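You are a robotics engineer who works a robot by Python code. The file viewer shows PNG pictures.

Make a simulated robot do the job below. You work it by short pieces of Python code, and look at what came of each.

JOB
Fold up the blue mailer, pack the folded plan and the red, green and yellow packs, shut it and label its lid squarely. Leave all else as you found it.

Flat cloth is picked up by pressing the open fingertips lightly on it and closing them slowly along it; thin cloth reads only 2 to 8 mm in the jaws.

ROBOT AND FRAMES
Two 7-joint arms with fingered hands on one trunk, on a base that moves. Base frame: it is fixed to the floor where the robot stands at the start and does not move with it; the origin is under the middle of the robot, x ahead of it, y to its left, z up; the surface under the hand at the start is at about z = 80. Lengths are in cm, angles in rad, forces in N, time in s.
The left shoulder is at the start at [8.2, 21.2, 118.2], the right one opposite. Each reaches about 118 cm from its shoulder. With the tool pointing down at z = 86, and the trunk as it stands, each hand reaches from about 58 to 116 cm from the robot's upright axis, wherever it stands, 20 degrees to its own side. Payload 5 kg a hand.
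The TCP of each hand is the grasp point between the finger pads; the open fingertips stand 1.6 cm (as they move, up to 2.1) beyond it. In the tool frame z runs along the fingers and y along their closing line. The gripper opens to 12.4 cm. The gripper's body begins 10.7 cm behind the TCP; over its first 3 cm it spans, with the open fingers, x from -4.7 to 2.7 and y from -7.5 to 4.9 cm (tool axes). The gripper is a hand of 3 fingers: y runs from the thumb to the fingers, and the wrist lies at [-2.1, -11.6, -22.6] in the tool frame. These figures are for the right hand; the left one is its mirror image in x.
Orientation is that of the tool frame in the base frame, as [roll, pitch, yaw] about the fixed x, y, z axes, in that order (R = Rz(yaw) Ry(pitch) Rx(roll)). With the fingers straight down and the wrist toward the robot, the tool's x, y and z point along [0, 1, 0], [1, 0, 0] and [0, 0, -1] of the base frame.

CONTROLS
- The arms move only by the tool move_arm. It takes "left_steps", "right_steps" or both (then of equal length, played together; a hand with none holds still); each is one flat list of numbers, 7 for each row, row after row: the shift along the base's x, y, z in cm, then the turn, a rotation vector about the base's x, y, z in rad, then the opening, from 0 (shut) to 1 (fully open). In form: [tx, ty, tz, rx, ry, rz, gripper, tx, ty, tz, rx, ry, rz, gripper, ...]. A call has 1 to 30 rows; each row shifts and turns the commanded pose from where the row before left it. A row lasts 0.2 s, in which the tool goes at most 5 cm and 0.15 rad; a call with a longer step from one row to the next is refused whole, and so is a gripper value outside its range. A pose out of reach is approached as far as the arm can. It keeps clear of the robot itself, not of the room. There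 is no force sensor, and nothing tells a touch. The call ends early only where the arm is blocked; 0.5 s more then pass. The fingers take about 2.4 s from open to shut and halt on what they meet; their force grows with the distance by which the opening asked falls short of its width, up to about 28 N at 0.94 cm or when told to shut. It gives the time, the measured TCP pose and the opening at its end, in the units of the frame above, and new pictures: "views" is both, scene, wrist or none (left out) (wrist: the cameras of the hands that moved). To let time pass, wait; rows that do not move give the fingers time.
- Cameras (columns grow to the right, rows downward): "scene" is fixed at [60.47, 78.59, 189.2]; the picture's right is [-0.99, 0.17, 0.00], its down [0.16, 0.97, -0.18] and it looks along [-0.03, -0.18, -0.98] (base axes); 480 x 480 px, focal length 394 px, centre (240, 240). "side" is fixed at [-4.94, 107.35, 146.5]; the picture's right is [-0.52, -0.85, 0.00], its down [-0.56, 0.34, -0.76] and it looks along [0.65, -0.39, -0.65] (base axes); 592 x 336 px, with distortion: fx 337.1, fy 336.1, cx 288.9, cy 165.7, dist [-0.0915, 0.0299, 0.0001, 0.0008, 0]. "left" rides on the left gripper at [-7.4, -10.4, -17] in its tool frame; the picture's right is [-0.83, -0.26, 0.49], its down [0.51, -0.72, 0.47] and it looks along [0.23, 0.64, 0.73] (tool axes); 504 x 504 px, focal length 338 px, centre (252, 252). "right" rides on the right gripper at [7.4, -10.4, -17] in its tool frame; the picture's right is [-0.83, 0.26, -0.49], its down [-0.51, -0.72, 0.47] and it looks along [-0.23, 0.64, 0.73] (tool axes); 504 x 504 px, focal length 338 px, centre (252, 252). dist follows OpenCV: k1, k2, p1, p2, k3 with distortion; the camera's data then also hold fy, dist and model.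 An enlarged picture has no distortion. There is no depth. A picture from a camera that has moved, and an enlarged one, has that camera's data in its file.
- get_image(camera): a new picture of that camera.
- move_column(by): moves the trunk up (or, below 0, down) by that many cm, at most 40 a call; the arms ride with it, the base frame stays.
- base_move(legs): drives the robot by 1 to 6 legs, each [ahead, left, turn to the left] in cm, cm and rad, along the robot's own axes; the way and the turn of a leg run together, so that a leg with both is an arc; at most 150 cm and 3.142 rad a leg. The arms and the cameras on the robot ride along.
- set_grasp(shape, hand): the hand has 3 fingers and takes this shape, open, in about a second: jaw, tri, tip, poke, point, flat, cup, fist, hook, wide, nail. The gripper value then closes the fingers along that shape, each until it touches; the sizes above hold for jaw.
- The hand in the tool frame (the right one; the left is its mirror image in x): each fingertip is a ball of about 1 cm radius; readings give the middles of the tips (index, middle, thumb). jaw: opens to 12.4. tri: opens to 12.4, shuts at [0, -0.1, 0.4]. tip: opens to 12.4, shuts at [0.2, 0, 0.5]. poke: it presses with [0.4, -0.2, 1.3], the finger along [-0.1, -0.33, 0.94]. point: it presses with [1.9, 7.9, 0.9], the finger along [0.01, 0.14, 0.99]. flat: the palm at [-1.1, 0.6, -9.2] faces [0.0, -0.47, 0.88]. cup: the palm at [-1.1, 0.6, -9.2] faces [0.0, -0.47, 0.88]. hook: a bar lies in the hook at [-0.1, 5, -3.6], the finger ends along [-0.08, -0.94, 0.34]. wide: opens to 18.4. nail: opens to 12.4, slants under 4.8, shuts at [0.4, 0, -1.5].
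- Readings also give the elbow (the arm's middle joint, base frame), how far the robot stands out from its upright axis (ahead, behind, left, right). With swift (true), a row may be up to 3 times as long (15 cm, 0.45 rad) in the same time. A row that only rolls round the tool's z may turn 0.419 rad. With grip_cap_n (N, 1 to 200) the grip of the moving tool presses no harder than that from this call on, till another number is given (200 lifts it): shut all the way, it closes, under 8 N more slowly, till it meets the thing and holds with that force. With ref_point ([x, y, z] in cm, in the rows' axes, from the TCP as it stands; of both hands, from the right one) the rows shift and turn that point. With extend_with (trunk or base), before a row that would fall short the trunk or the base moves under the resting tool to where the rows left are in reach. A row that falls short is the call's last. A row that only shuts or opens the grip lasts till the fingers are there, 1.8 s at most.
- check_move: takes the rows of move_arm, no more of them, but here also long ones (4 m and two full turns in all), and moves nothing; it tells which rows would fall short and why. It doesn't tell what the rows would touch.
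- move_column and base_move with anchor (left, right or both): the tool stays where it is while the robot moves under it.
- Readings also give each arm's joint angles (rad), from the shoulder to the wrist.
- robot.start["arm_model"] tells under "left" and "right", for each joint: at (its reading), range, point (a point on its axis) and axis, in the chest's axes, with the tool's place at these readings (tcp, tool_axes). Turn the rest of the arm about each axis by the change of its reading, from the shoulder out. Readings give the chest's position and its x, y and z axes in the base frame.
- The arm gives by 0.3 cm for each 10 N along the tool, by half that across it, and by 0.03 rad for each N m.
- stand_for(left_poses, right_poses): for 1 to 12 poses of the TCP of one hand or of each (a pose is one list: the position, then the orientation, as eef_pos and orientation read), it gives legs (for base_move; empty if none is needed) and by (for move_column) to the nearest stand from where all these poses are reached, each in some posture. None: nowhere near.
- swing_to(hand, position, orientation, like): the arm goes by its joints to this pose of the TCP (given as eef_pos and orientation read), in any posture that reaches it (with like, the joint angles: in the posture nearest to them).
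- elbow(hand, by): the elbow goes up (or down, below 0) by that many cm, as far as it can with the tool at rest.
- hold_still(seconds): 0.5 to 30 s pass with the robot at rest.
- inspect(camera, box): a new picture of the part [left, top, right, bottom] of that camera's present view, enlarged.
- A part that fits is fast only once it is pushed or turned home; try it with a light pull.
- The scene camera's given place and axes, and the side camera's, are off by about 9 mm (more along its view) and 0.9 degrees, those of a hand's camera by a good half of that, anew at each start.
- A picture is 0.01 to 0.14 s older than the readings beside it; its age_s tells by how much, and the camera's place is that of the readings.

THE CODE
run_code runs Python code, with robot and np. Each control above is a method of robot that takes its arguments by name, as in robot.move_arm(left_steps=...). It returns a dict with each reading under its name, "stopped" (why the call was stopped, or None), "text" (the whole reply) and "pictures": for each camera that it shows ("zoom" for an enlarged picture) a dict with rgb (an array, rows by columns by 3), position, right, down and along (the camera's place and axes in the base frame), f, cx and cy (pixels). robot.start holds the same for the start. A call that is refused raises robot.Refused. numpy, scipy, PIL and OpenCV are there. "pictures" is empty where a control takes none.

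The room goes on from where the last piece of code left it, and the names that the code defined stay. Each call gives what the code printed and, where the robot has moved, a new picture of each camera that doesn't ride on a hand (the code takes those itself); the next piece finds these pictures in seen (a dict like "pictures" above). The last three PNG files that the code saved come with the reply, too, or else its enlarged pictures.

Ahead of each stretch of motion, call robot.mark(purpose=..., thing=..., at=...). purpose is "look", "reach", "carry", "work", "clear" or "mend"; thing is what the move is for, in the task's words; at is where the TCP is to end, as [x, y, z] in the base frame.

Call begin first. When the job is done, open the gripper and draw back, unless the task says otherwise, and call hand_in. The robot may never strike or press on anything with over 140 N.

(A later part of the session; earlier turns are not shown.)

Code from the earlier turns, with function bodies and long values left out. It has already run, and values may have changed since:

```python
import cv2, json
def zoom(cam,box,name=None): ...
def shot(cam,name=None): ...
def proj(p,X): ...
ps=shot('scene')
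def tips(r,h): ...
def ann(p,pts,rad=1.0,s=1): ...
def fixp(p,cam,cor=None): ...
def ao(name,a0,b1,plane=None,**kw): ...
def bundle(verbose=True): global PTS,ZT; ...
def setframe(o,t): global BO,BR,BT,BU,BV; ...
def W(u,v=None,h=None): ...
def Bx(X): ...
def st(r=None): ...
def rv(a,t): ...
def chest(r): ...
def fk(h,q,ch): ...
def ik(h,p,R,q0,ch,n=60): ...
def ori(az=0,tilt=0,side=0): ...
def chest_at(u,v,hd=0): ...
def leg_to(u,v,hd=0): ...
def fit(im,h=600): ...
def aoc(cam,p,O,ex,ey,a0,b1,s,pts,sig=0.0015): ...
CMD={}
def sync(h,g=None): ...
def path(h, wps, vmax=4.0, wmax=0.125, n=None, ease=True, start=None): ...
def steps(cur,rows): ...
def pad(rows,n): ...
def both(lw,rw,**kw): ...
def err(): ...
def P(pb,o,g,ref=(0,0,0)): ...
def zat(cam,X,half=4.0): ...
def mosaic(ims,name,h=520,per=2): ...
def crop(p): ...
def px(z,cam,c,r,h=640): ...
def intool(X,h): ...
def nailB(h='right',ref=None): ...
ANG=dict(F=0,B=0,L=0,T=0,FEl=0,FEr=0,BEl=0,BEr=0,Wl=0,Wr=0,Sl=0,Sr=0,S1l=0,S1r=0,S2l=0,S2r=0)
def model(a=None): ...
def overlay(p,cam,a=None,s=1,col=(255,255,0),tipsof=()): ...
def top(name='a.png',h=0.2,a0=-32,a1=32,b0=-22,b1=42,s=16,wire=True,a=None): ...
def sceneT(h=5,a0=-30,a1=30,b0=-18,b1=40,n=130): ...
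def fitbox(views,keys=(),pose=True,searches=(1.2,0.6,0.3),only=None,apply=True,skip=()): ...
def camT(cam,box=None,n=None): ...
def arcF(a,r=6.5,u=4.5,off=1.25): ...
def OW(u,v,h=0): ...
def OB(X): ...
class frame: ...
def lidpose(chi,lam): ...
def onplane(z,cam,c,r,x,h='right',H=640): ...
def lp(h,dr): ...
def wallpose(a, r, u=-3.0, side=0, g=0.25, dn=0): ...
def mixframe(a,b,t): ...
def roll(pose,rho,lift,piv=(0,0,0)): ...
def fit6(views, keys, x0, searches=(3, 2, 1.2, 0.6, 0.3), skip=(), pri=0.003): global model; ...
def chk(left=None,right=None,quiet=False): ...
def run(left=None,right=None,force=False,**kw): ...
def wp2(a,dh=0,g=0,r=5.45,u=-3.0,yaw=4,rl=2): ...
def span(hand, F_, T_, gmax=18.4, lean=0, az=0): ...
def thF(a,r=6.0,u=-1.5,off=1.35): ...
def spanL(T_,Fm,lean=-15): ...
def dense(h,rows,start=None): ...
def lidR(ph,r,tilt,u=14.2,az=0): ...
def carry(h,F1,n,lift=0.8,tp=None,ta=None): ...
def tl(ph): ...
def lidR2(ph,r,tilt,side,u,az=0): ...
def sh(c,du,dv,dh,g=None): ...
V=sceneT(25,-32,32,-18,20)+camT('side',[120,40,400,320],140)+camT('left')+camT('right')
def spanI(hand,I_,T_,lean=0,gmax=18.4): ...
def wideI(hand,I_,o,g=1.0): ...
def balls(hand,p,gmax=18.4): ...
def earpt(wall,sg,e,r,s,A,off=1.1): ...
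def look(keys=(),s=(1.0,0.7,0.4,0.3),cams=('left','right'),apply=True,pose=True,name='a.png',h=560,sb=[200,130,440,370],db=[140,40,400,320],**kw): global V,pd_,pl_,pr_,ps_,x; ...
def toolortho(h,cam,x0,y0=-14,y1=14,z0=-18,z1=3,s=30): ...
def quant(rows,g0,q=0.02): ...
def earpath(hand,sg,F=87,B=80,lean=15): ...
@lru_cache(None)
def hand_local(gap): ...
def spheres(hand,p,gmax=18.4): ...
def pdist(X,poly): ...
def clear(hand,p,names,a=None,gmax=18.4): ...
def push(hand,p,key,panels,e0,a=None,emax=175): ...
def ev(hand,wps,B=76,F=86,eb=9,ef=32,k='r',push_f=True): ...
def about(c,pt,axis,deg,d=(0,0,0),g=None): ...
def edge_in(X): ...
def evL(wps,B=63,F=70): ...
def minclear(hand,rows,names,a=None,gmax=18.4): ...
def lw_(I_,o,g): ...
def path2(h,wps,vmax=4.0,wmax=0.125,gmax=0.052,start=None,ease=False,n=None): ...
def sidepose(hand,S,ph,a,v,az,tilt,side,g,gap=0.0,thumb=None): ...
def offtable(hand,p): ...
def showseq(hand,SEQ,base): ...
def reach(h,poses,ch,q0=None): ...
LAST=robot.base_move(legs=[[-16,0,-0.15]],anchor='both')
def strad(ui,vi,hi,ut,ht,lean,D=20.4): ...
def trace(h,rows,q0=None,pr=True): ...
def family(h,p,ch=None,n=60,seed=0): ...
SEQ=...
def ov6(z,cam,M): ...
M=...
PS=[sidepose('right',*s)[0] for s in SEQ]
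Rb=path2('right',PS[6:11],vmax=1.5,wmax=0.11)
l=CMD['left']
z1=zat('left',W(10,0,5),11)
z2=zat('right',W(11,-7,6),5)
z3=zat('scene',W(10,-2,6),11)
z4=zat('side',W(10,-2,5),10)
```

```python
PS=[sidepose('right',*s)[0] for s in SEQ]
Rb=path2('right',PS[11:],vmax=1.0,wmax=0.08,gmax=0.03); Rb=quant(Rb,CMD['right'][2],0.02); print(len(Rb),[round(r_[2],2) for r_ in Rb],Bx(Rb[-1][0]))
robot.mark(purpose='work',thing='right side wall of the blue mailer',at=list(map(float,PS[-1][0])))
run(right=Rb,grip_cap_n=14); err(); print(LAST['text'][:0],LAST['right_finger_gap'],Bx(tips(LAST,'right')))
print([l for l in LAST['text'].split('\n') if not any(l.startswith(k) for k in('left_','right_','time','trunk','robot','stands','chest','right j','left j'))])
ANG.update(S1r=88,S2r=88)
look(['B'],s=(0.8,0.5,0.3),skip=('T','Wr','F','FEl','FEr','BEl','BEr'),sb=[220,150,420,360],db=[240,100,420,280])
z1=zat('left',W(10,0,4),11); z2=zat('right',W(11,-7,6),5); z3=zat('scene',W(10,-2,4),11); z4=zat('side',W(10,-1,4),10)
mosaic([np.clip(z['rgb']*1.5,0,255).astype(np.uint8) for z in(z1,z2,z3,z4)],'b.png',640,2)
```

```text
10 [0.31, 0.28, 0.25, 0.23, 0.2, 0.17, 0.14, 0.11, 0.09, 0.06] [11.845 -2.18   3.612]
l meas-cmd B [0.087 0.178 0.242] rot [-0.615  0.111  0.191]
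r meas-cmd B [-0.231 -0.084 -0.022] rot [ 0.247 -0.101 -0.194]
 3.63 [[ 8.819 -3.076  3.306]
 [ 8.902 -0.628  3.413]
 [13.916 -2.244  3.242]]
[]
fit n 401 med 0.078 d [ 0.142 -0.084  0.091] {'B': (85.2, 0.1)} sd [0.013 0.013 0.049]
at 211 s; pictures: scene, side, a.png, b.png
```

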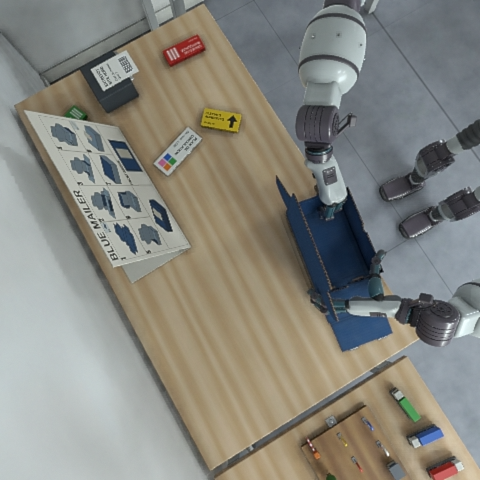

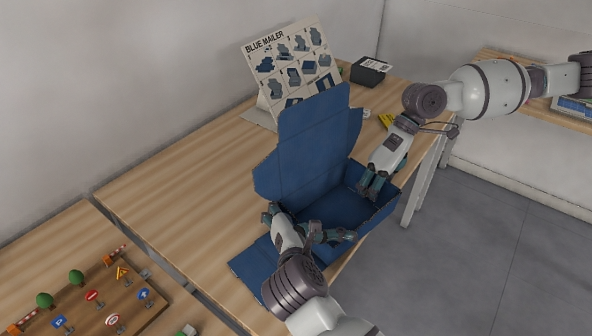

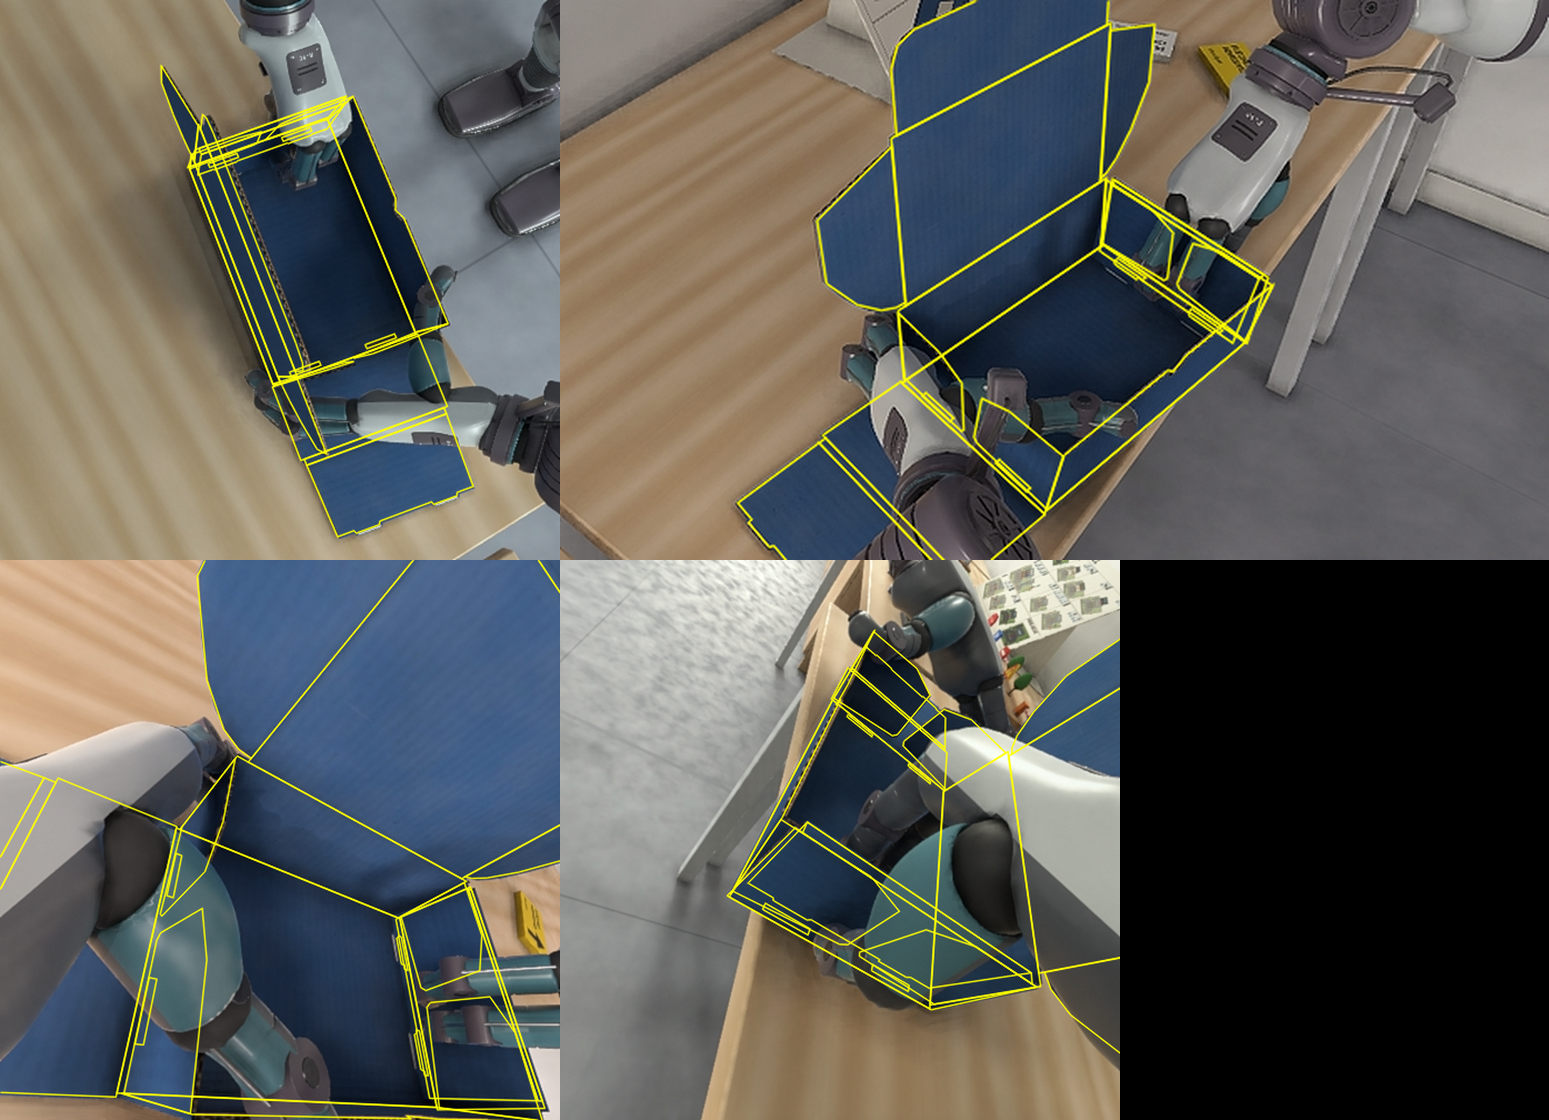

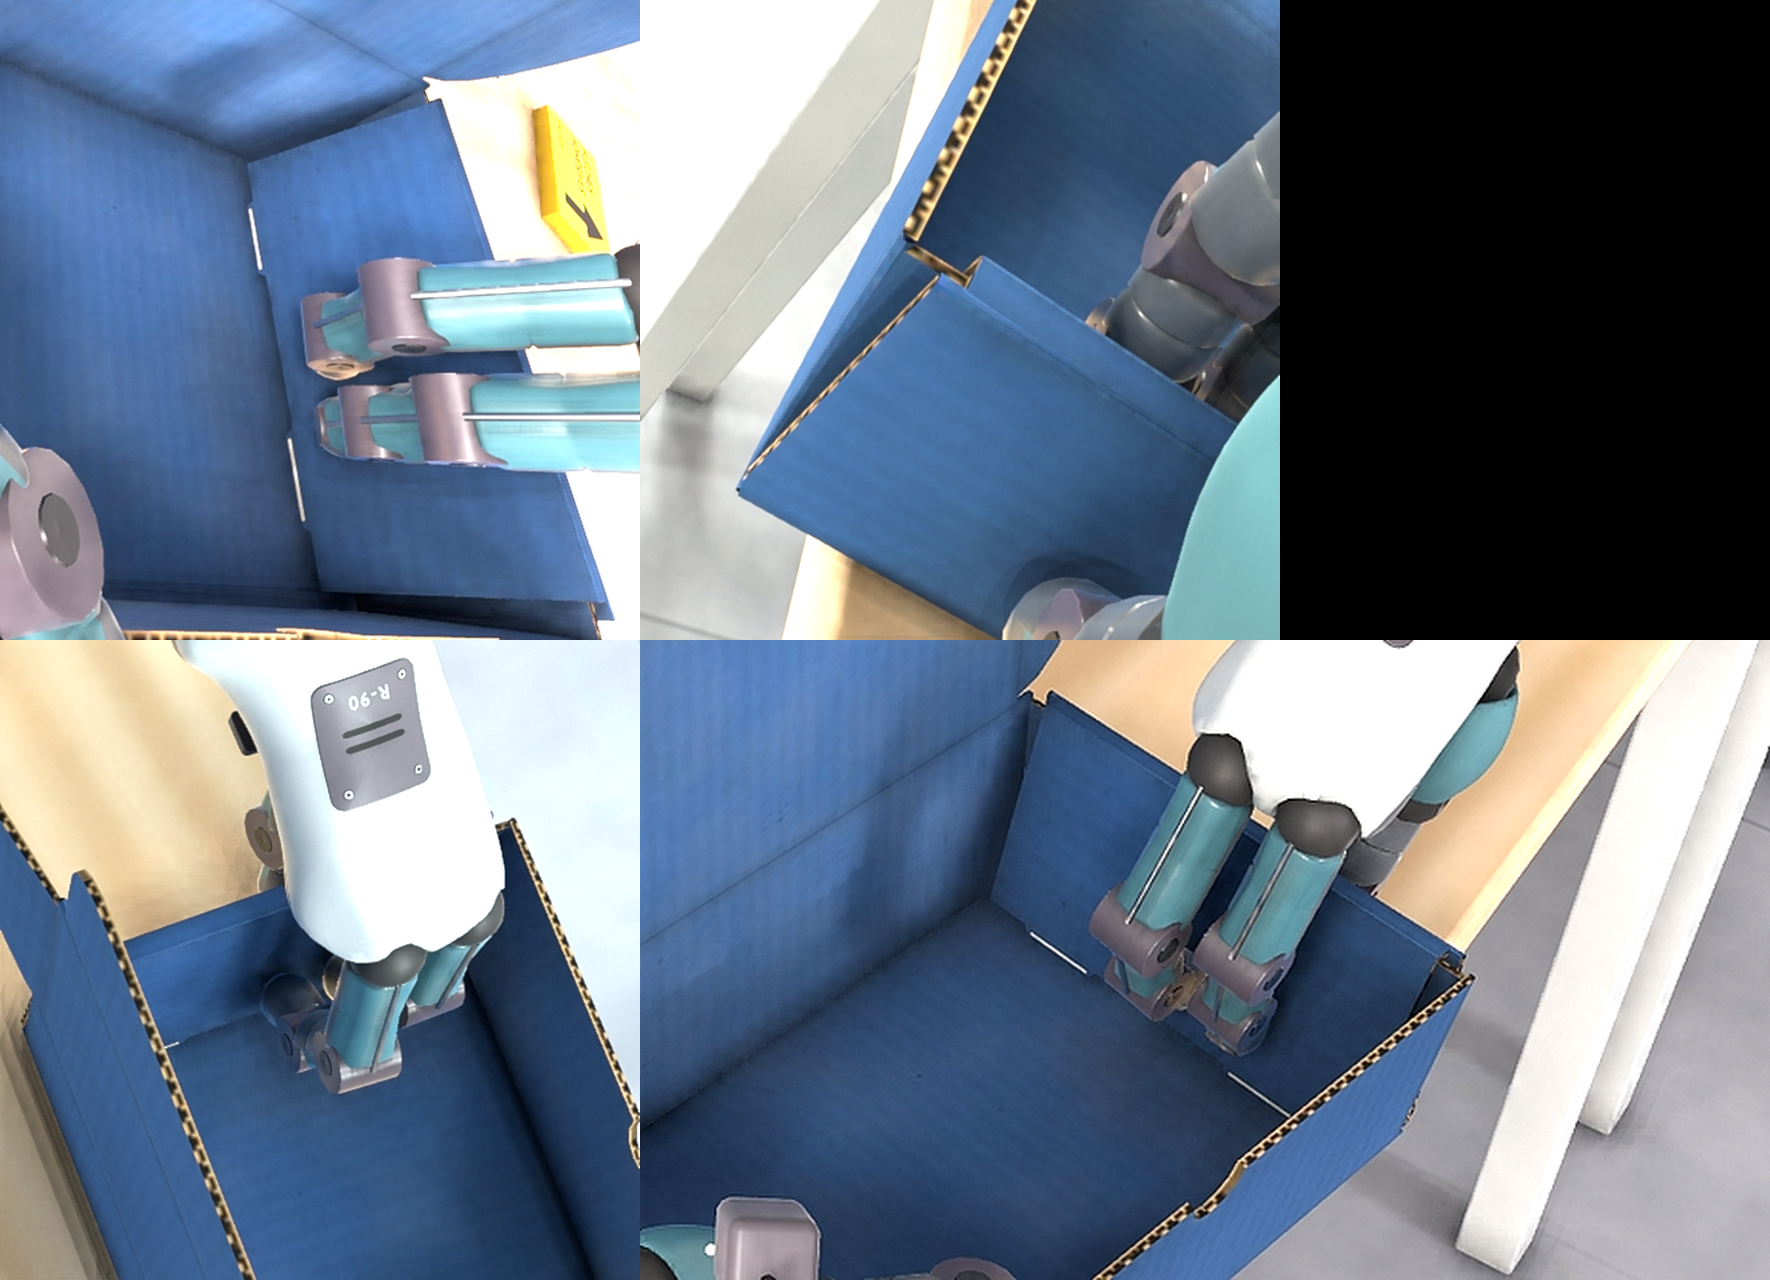

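```python
def extra(): return [l for l in LAST['text'].split('\n') if not any(l.startswith(k) for k in('left_','right_','time','trunk','robot','stands','chest','right j','left j'))]
def tabview(sg=1,name='b.png',cam='left'):
    z1=zat(cam,W(sg*10,0,3),11); z2=zat('right' if sg>0 else 'left',W(sg*11,-7,6),5); z3=zat('scene',W(sg*10,-2,4),11); z4=zat('side',W(sg*10,-1,3),10)
    mosaic([np.clip(z['rgb']*1.5,0,255).astype(np.uint8) for z in(z1,z2,z3,z4)],name,640,2)
r=CMD['right']
run(right=[(r[0],r[1],0.0)],grip_cap_n=20); err(); print(LAST['right_finger_gap'],Bx(tips(LAST,'right')),extra())
tabview()
```

```text
l meas-cmd B [0.101 0.135 0.252] rot [-0.615  0.112  0.191]
r meas-cmd B [-0.04  -0.036 -0.082] rot [ 0.304 -0.102 -0.194]
1.97 [[ 9.953 -2.893  3.205]
 [ 9.98  -0.495  3.314]
 [13.075 -2.181  3.252]] []
at 212 s; pictures: scene, side, b.png
```

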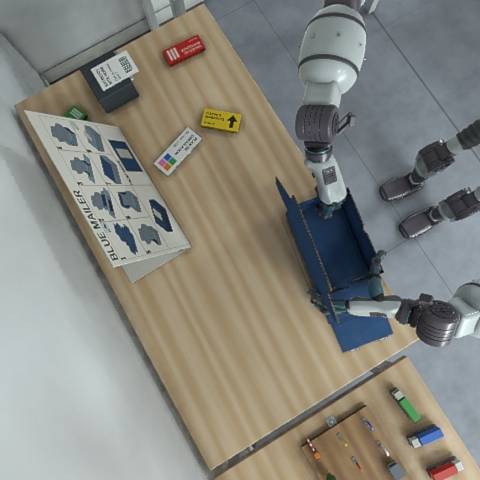

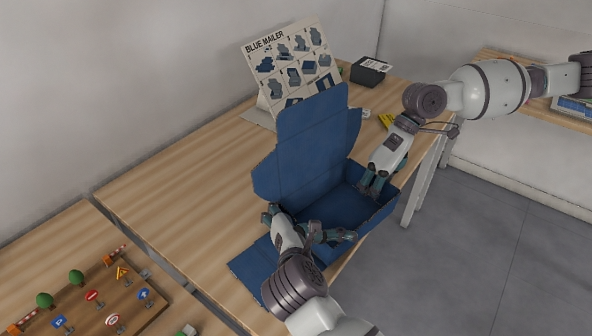

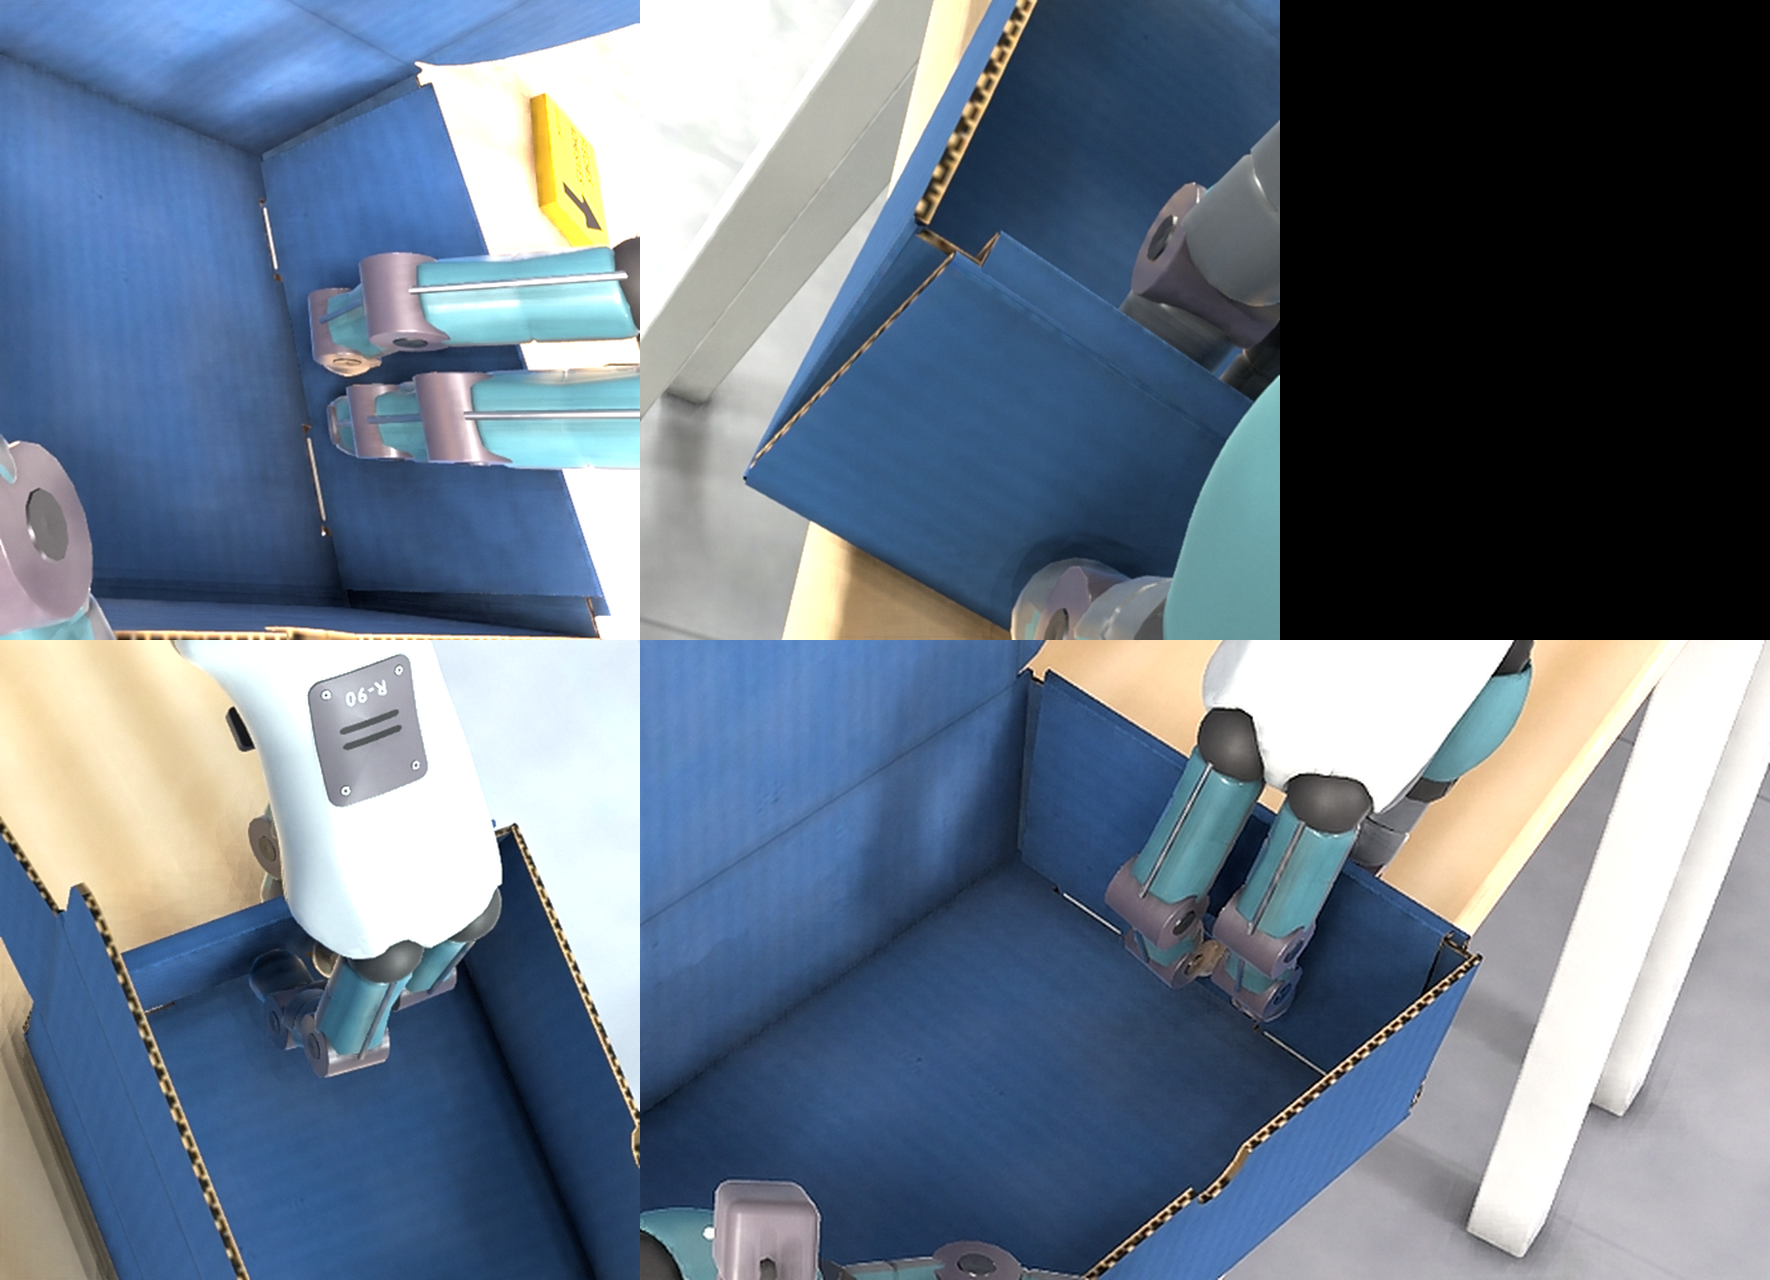

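```python
r=CMD['right']
robot.mark(purpose='work',thing='right side wall: tabs into their slots',at=list(map(float,sh(r,0,0,-0.6)[0])))
run(right=[sh(r,0,0,-0.3),sh(r,0,0,-0.6)],grip_cap_n=200); err(); print(LAST['right_finger_gap'],Bx(tips(LAST,'right')),extra())
z1=zat('left',W(11.5,4.2,0.5),3.5); z2=zat('left',W(11.5,-4.2,0.5),3.5); z3=zat('right',W(12,-7.6,7.8),2.0); z4=zat('side',W(11,0,3),9); z5=zat('left',W(12,7.6,7.8),2.5)
mosaic([np.clip(z['rgb']*1.5,0,255).astype(np.uint8) for z in(z1,z2,z5,z3,z4)],'b.png',600,3)
```

```text
l meas-cmd B [-0.091  0.026  0.122] rot [-0.515 -0.028  0.19 ]
r meas-cmd B [-0.01   0.081  0.378] rot [ 0.419 -0.045 -0.075]
1.25 [[10.315 -2.912  3.065]
 [10.251 -0.57   3.26 ]
 [12.78  -2.126  3.195]] []
at 213 s; pictures: scene, side, b.png
```

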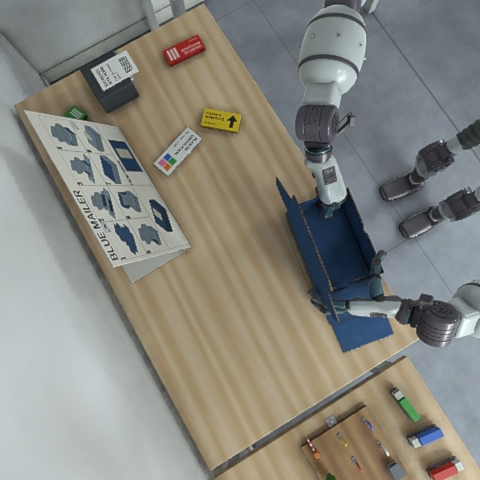

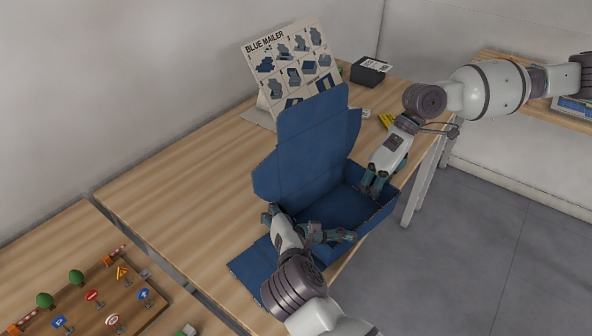

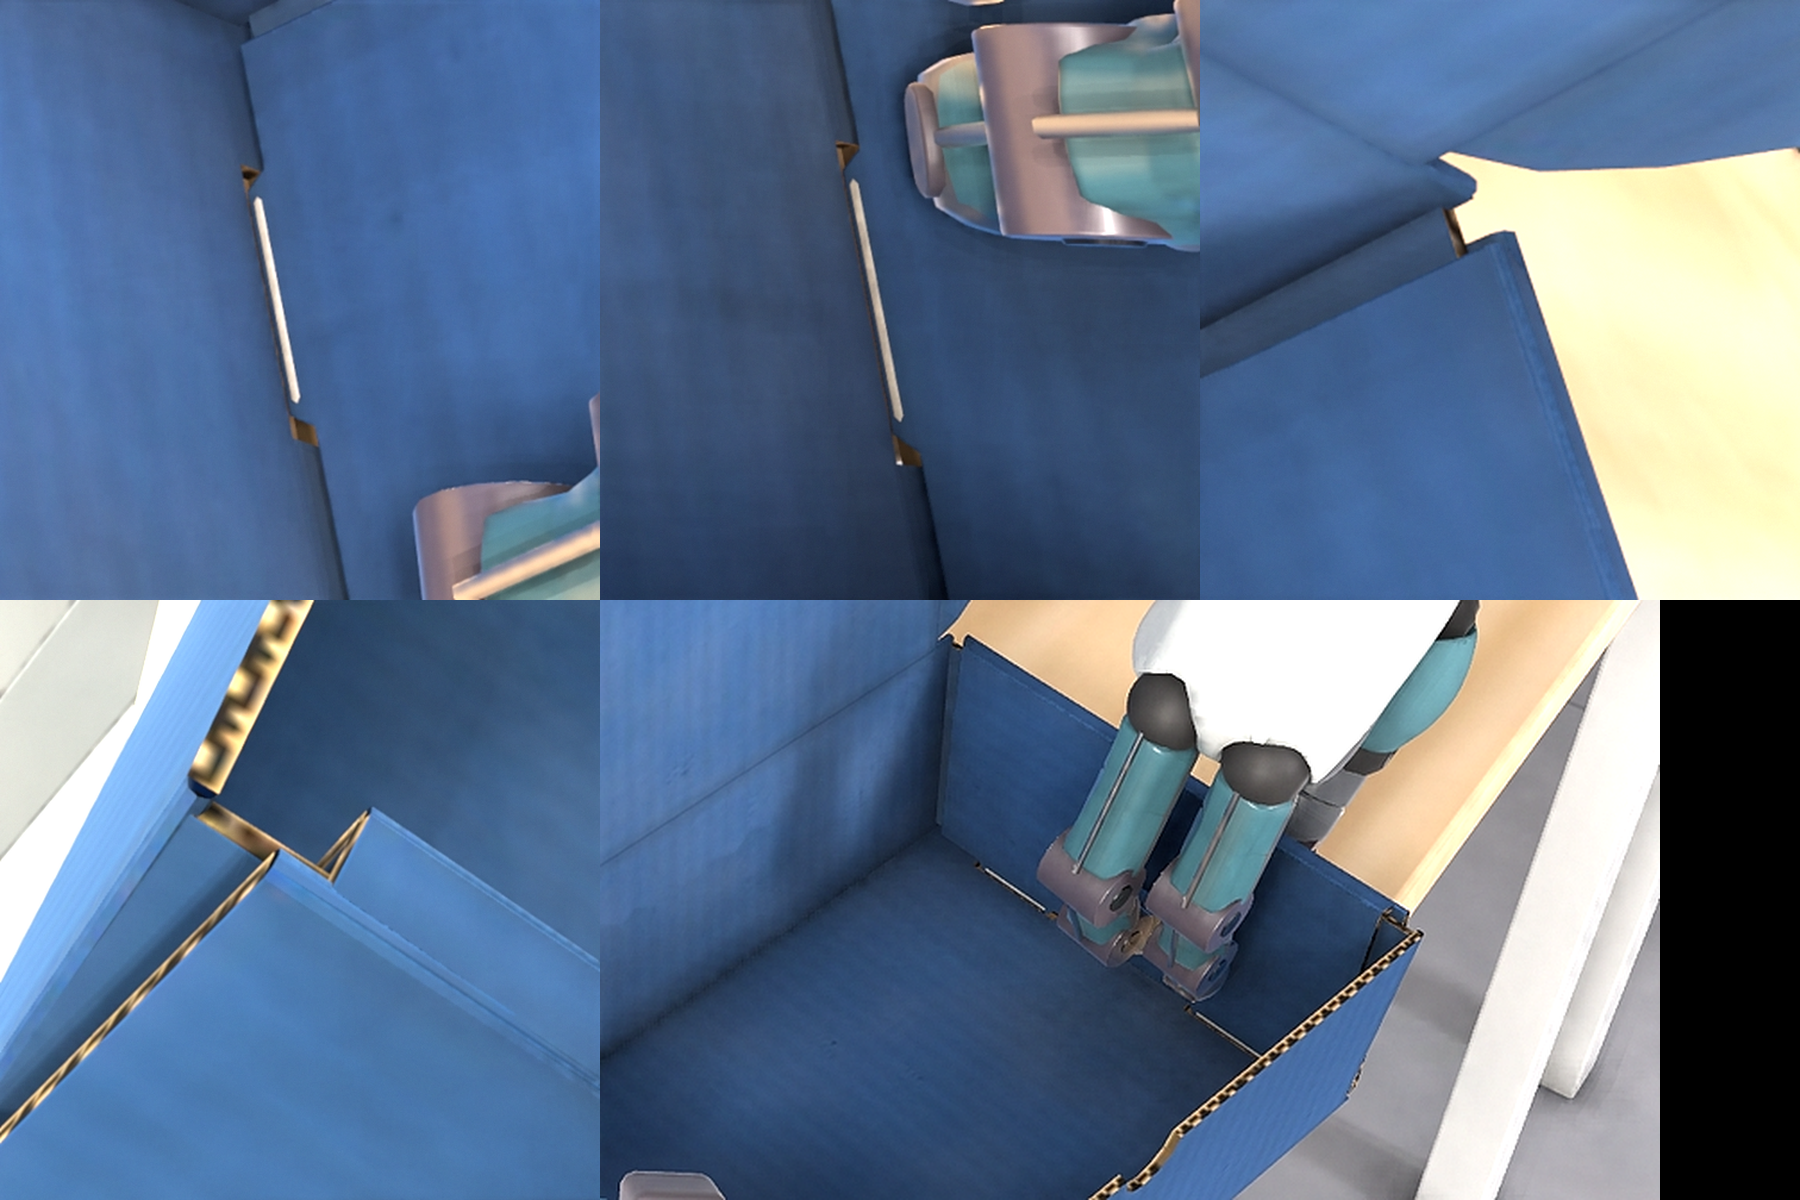

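```python
r=CMD['right']
robot.mark(purpose='work',thing='right side wall: check that it holds',at=list(map(float,sh(r,0,0,0.6)[0])))
run(right=[sh(r,0,0,0.2,0.0),sh(r,0,0,0.4,0.1),sh(r,0,0,0.4,0.2),sh(r,0,0,0.4,0.2)]); err(); print(LAST['right_finger_gap'],Bx(tips(LAST,'right')),extra())
z1=zat('left',W(11.5,4.2,0.5),3.5); z2=zat('left',W(11.5,-4.2,0.5),3.5); z3=zat('right',W(12,-7.6,7.8),2.0); z4=zat('side',W(11,0,3),9); z5=zat('left',W(10,0,4),11)
mosaic([np.clip(z['rgb']*1.5,0,255).astype(np.uint8) for z in(z1,z2,z5,z3,z4)],'b.png',600,3)
```

```text
l meas-cmd B [-0.046  0.049  0.122] rot [-0.515 -0.028  0.19 ]
r meas-cmd B [-0.018  0.092 -0.112] rot [ 0.304 -0.159 -0.141]
3.69 [[ 8.798 -2.85   2.866]
 [ 8.882 -0.474  3.141]
 [14.661 -2.001  2.864]] []
at 215 s; pictures: scene, side, b.png
```

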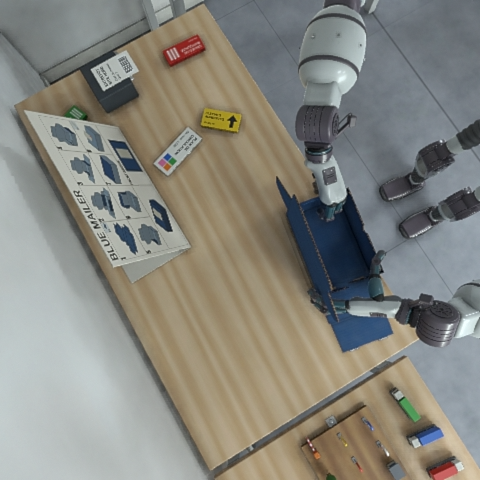

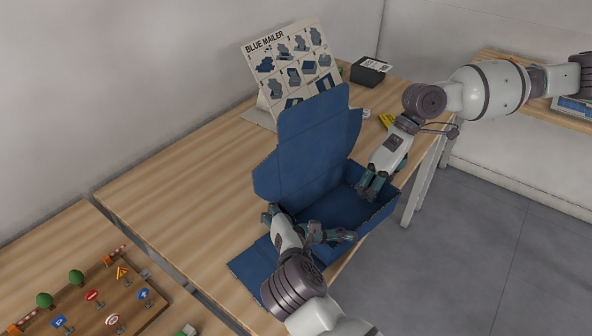

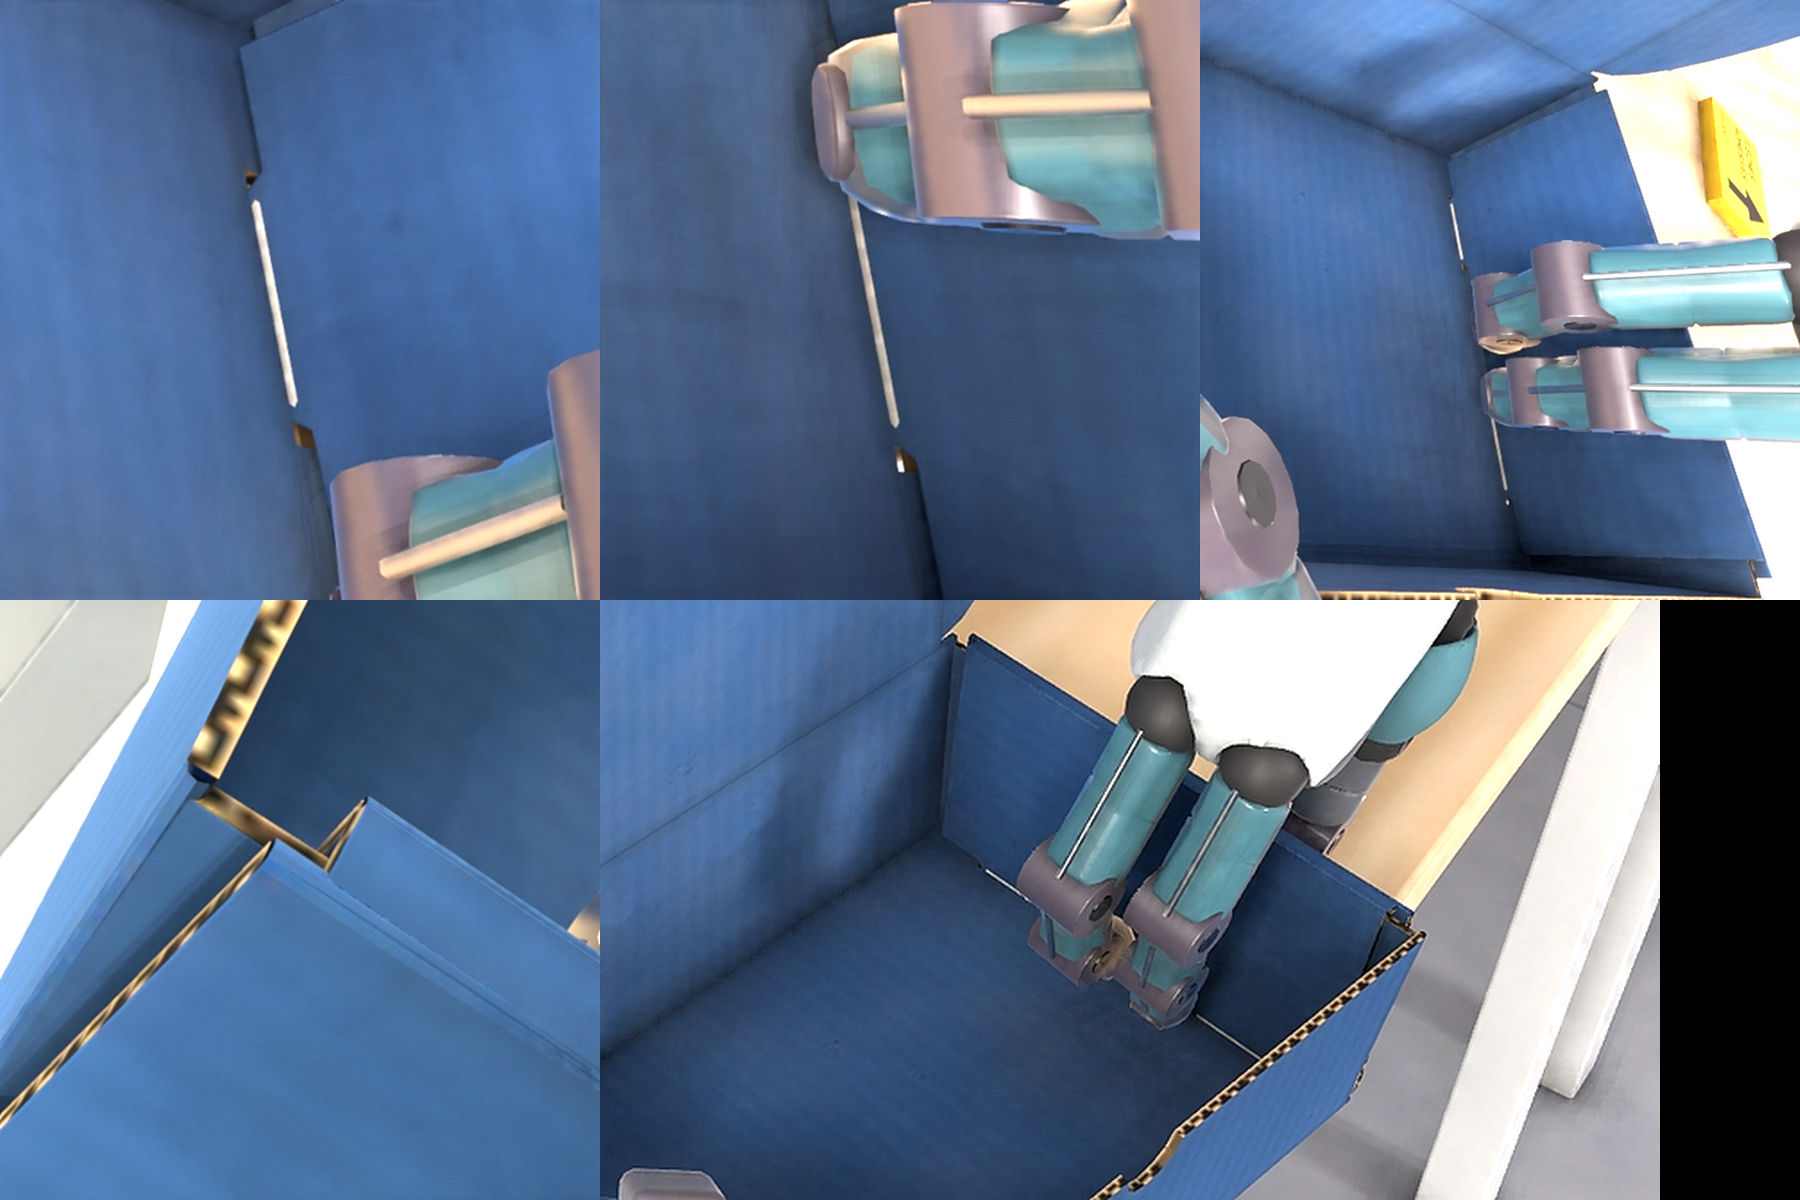

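```python
ANG.update(S1r=89,S2r=92)
look([],s=(0.6,0.4,0.3),skip=('T','Wr','F','FEl','FEr','BEl','BEr'),name='c.png')
r=CMD['right']
tp=lambda h:wideI('right',(11.65,-2.2,h),(90,20,0),0.2)
wp=[sh(r,0,0,3.5),sh(r,0.6,0,6.8),tp(10.4)]
Ra=path2('right',wp,vmax=3)+[tp(9.7),tp(9.2),tp(8.95),tp(8.95)]
print(minclear('right',Ra[:-3],['S2r','Sr','S1r']))
robot.mark(purpose='work',thing='right side wall: press its top down',at=list(map(float,tp(8.95)[0])))
run(right=Ra); err(); print(Bx(tips(LAST,'right')),extra())
z1=zat('left',W(11.5,4.2,0.5),3.5); z2=zat('left',W(11.5,-4.2,0.5),3.5); z3=zat('scene',W(11.5,-3,0.5),6); z4=zat('side',W(11,0,3),9); z5=zat('left',W(10,0,4),11)
mosaic([np.clip(z['rgb']*1.5,0,255).astype(np.uint8) for z in(z1,z2,z5,z3,z4)],'b.png',600,3)
```

```text
fit n 447 med 0.069 d [-0.281 -0.035  0.189] {} sd [0.011 0.013 0.045]
{'S2r': (0.57, 'idist', 5), 'Sr': (0.7, 'mdist', 5), 'S1r': (0.57, 'idist', 5)}
l meas-cmd B [-0.06   0.031  0.082] rot [-0.738 -0.116  0.074]
r meas-cmd B [-0.126  0.006  0.406] rot [ 0.172  0.431 -0.104]
[[11.44  -2.221  9.256]
 [11.536  0.169  9.336]
 [17.022 -1.336  7.479]] []
at 217 s; pictures: scene, side, c.png, b.png
```

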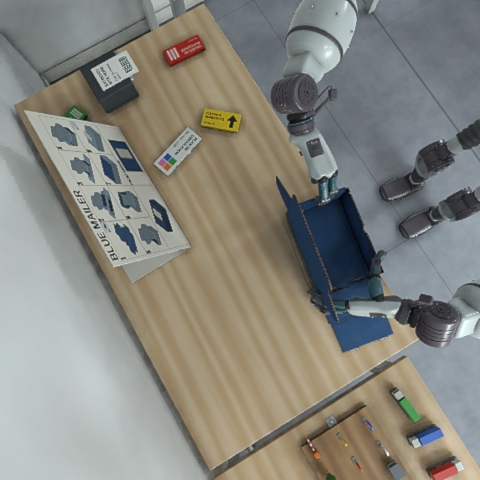

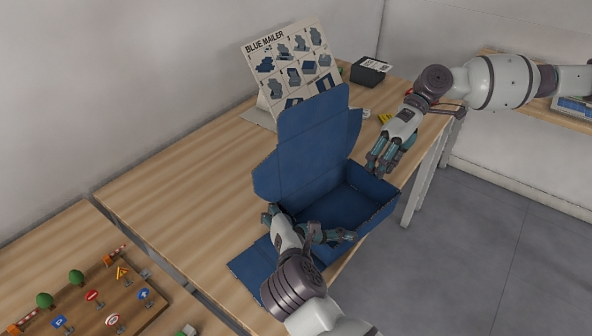

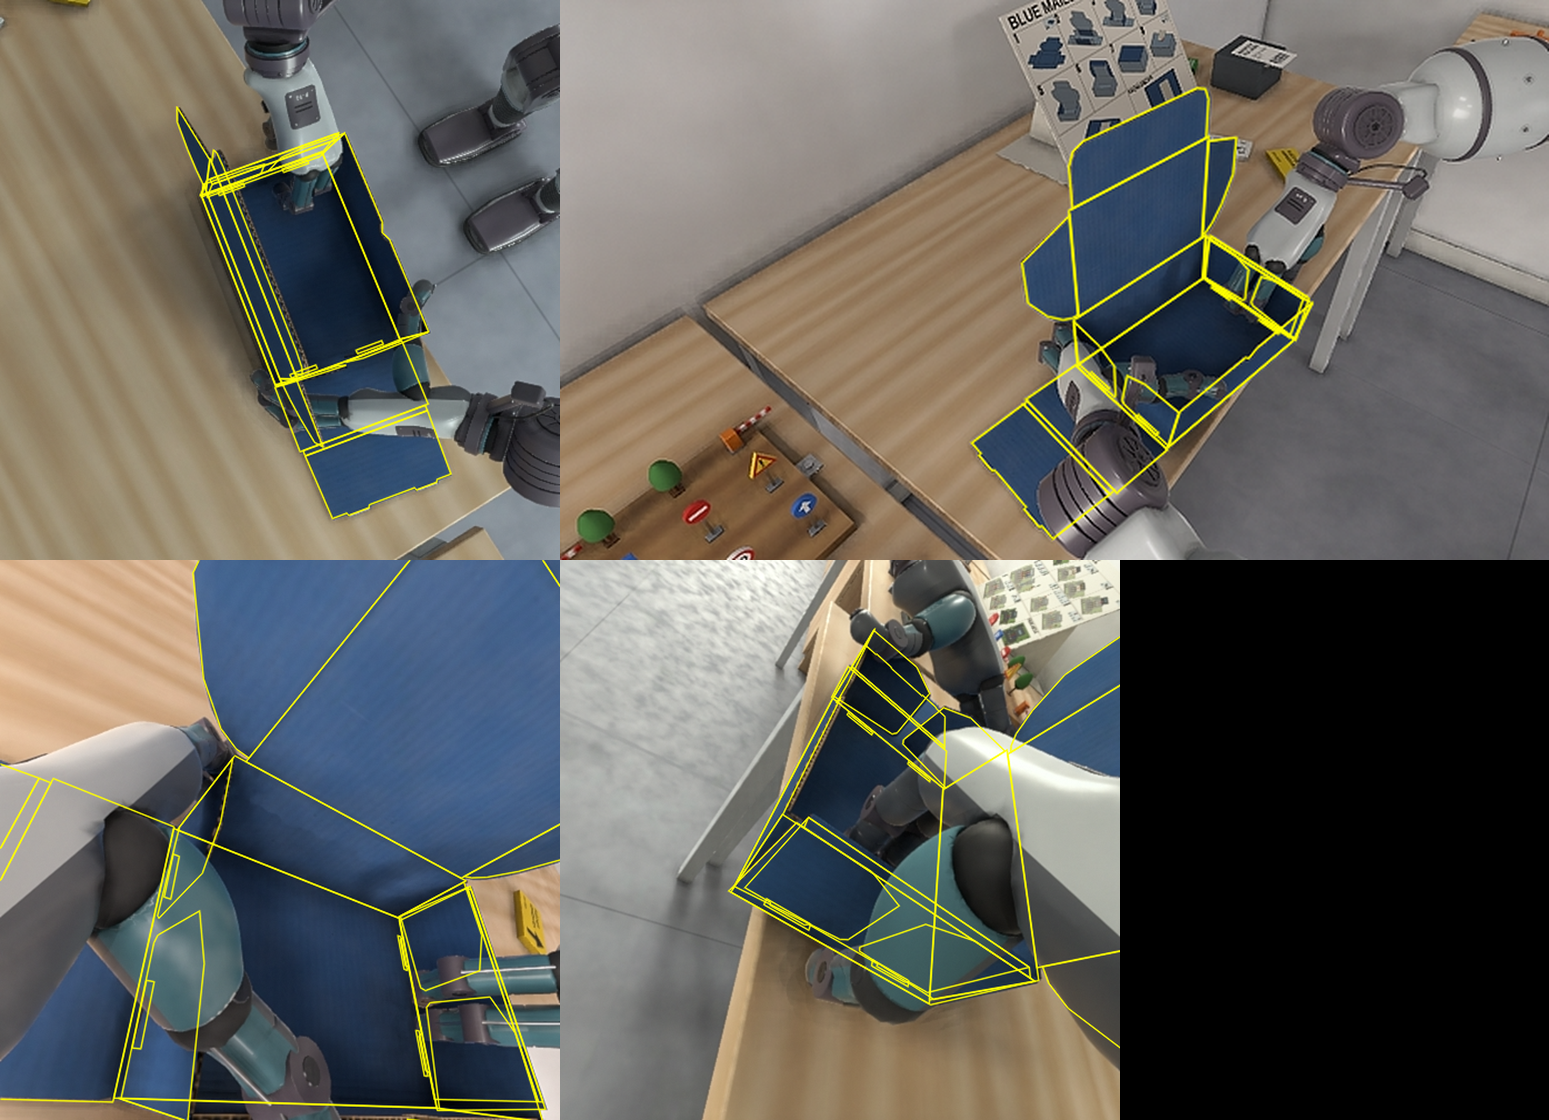

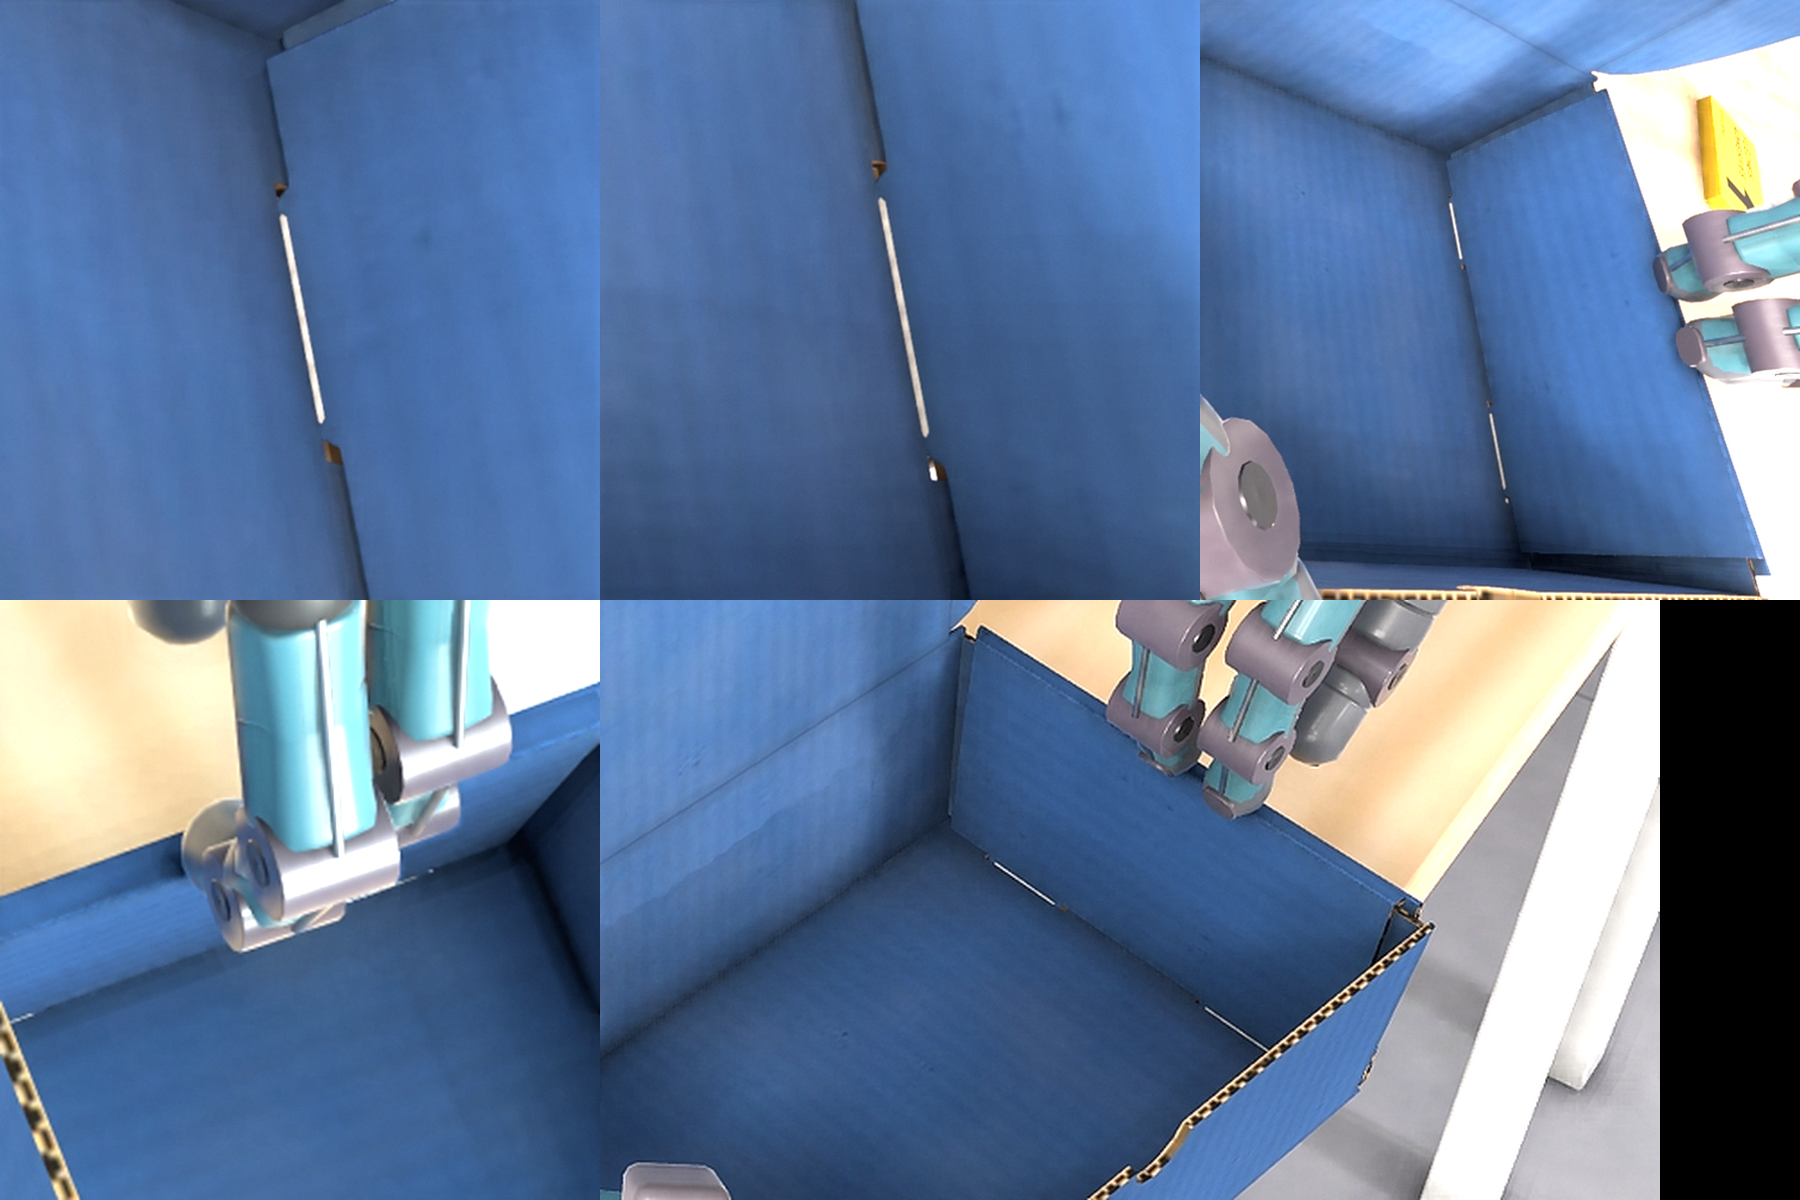

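```python
def zbox(cam,X,px_):
    q=fixp(shot(cam),cam); c=proj(q,np.array([X]))[0]; H,Wd=q['rgb'].shape[:2]
    return zoom(cam,[int(c[0]-px_),int(c[1]-px_*H/Wd),int(c[0]+px_),int(c[1]+px_*H/Wd)])
def cz(z,X,cam,half=110):
    c=proj(fixp(z,cam),np.array([X]))[0].astype(int); im=z['rgb'][max(0,c[1]-half):c[1]+half,max(0,c[0]-half):c[0]+half]
    return np.clip(im*1.8,0,255).astype(np.uint8)
ims=[]
for cam,X,h_ in[('left',W(11.6,2.7,0.2),70),('left',W(11.6,-2.7,0.2),70),('left',W(11.6,-5.7,0.2),70),('scene',W(11.6,-4.2,0.2),50),('scene',W(11.6,3.5,0.2),50),('side',W(11.6,3.7,0.2),50)]:
    ims.append(cz(zbox(cam,X,40),X,cam,h_))
mosaic(ims,'b.png',600,3)
print(Bx(fixp(shot('left'),'left')['position']),Bx(fixp(ps,'scene')['position']))
```

```text
[-18.567  -8.611  21.487] [ -7.286  26.911 109.583]
at 217 s; pictures: b.png
```

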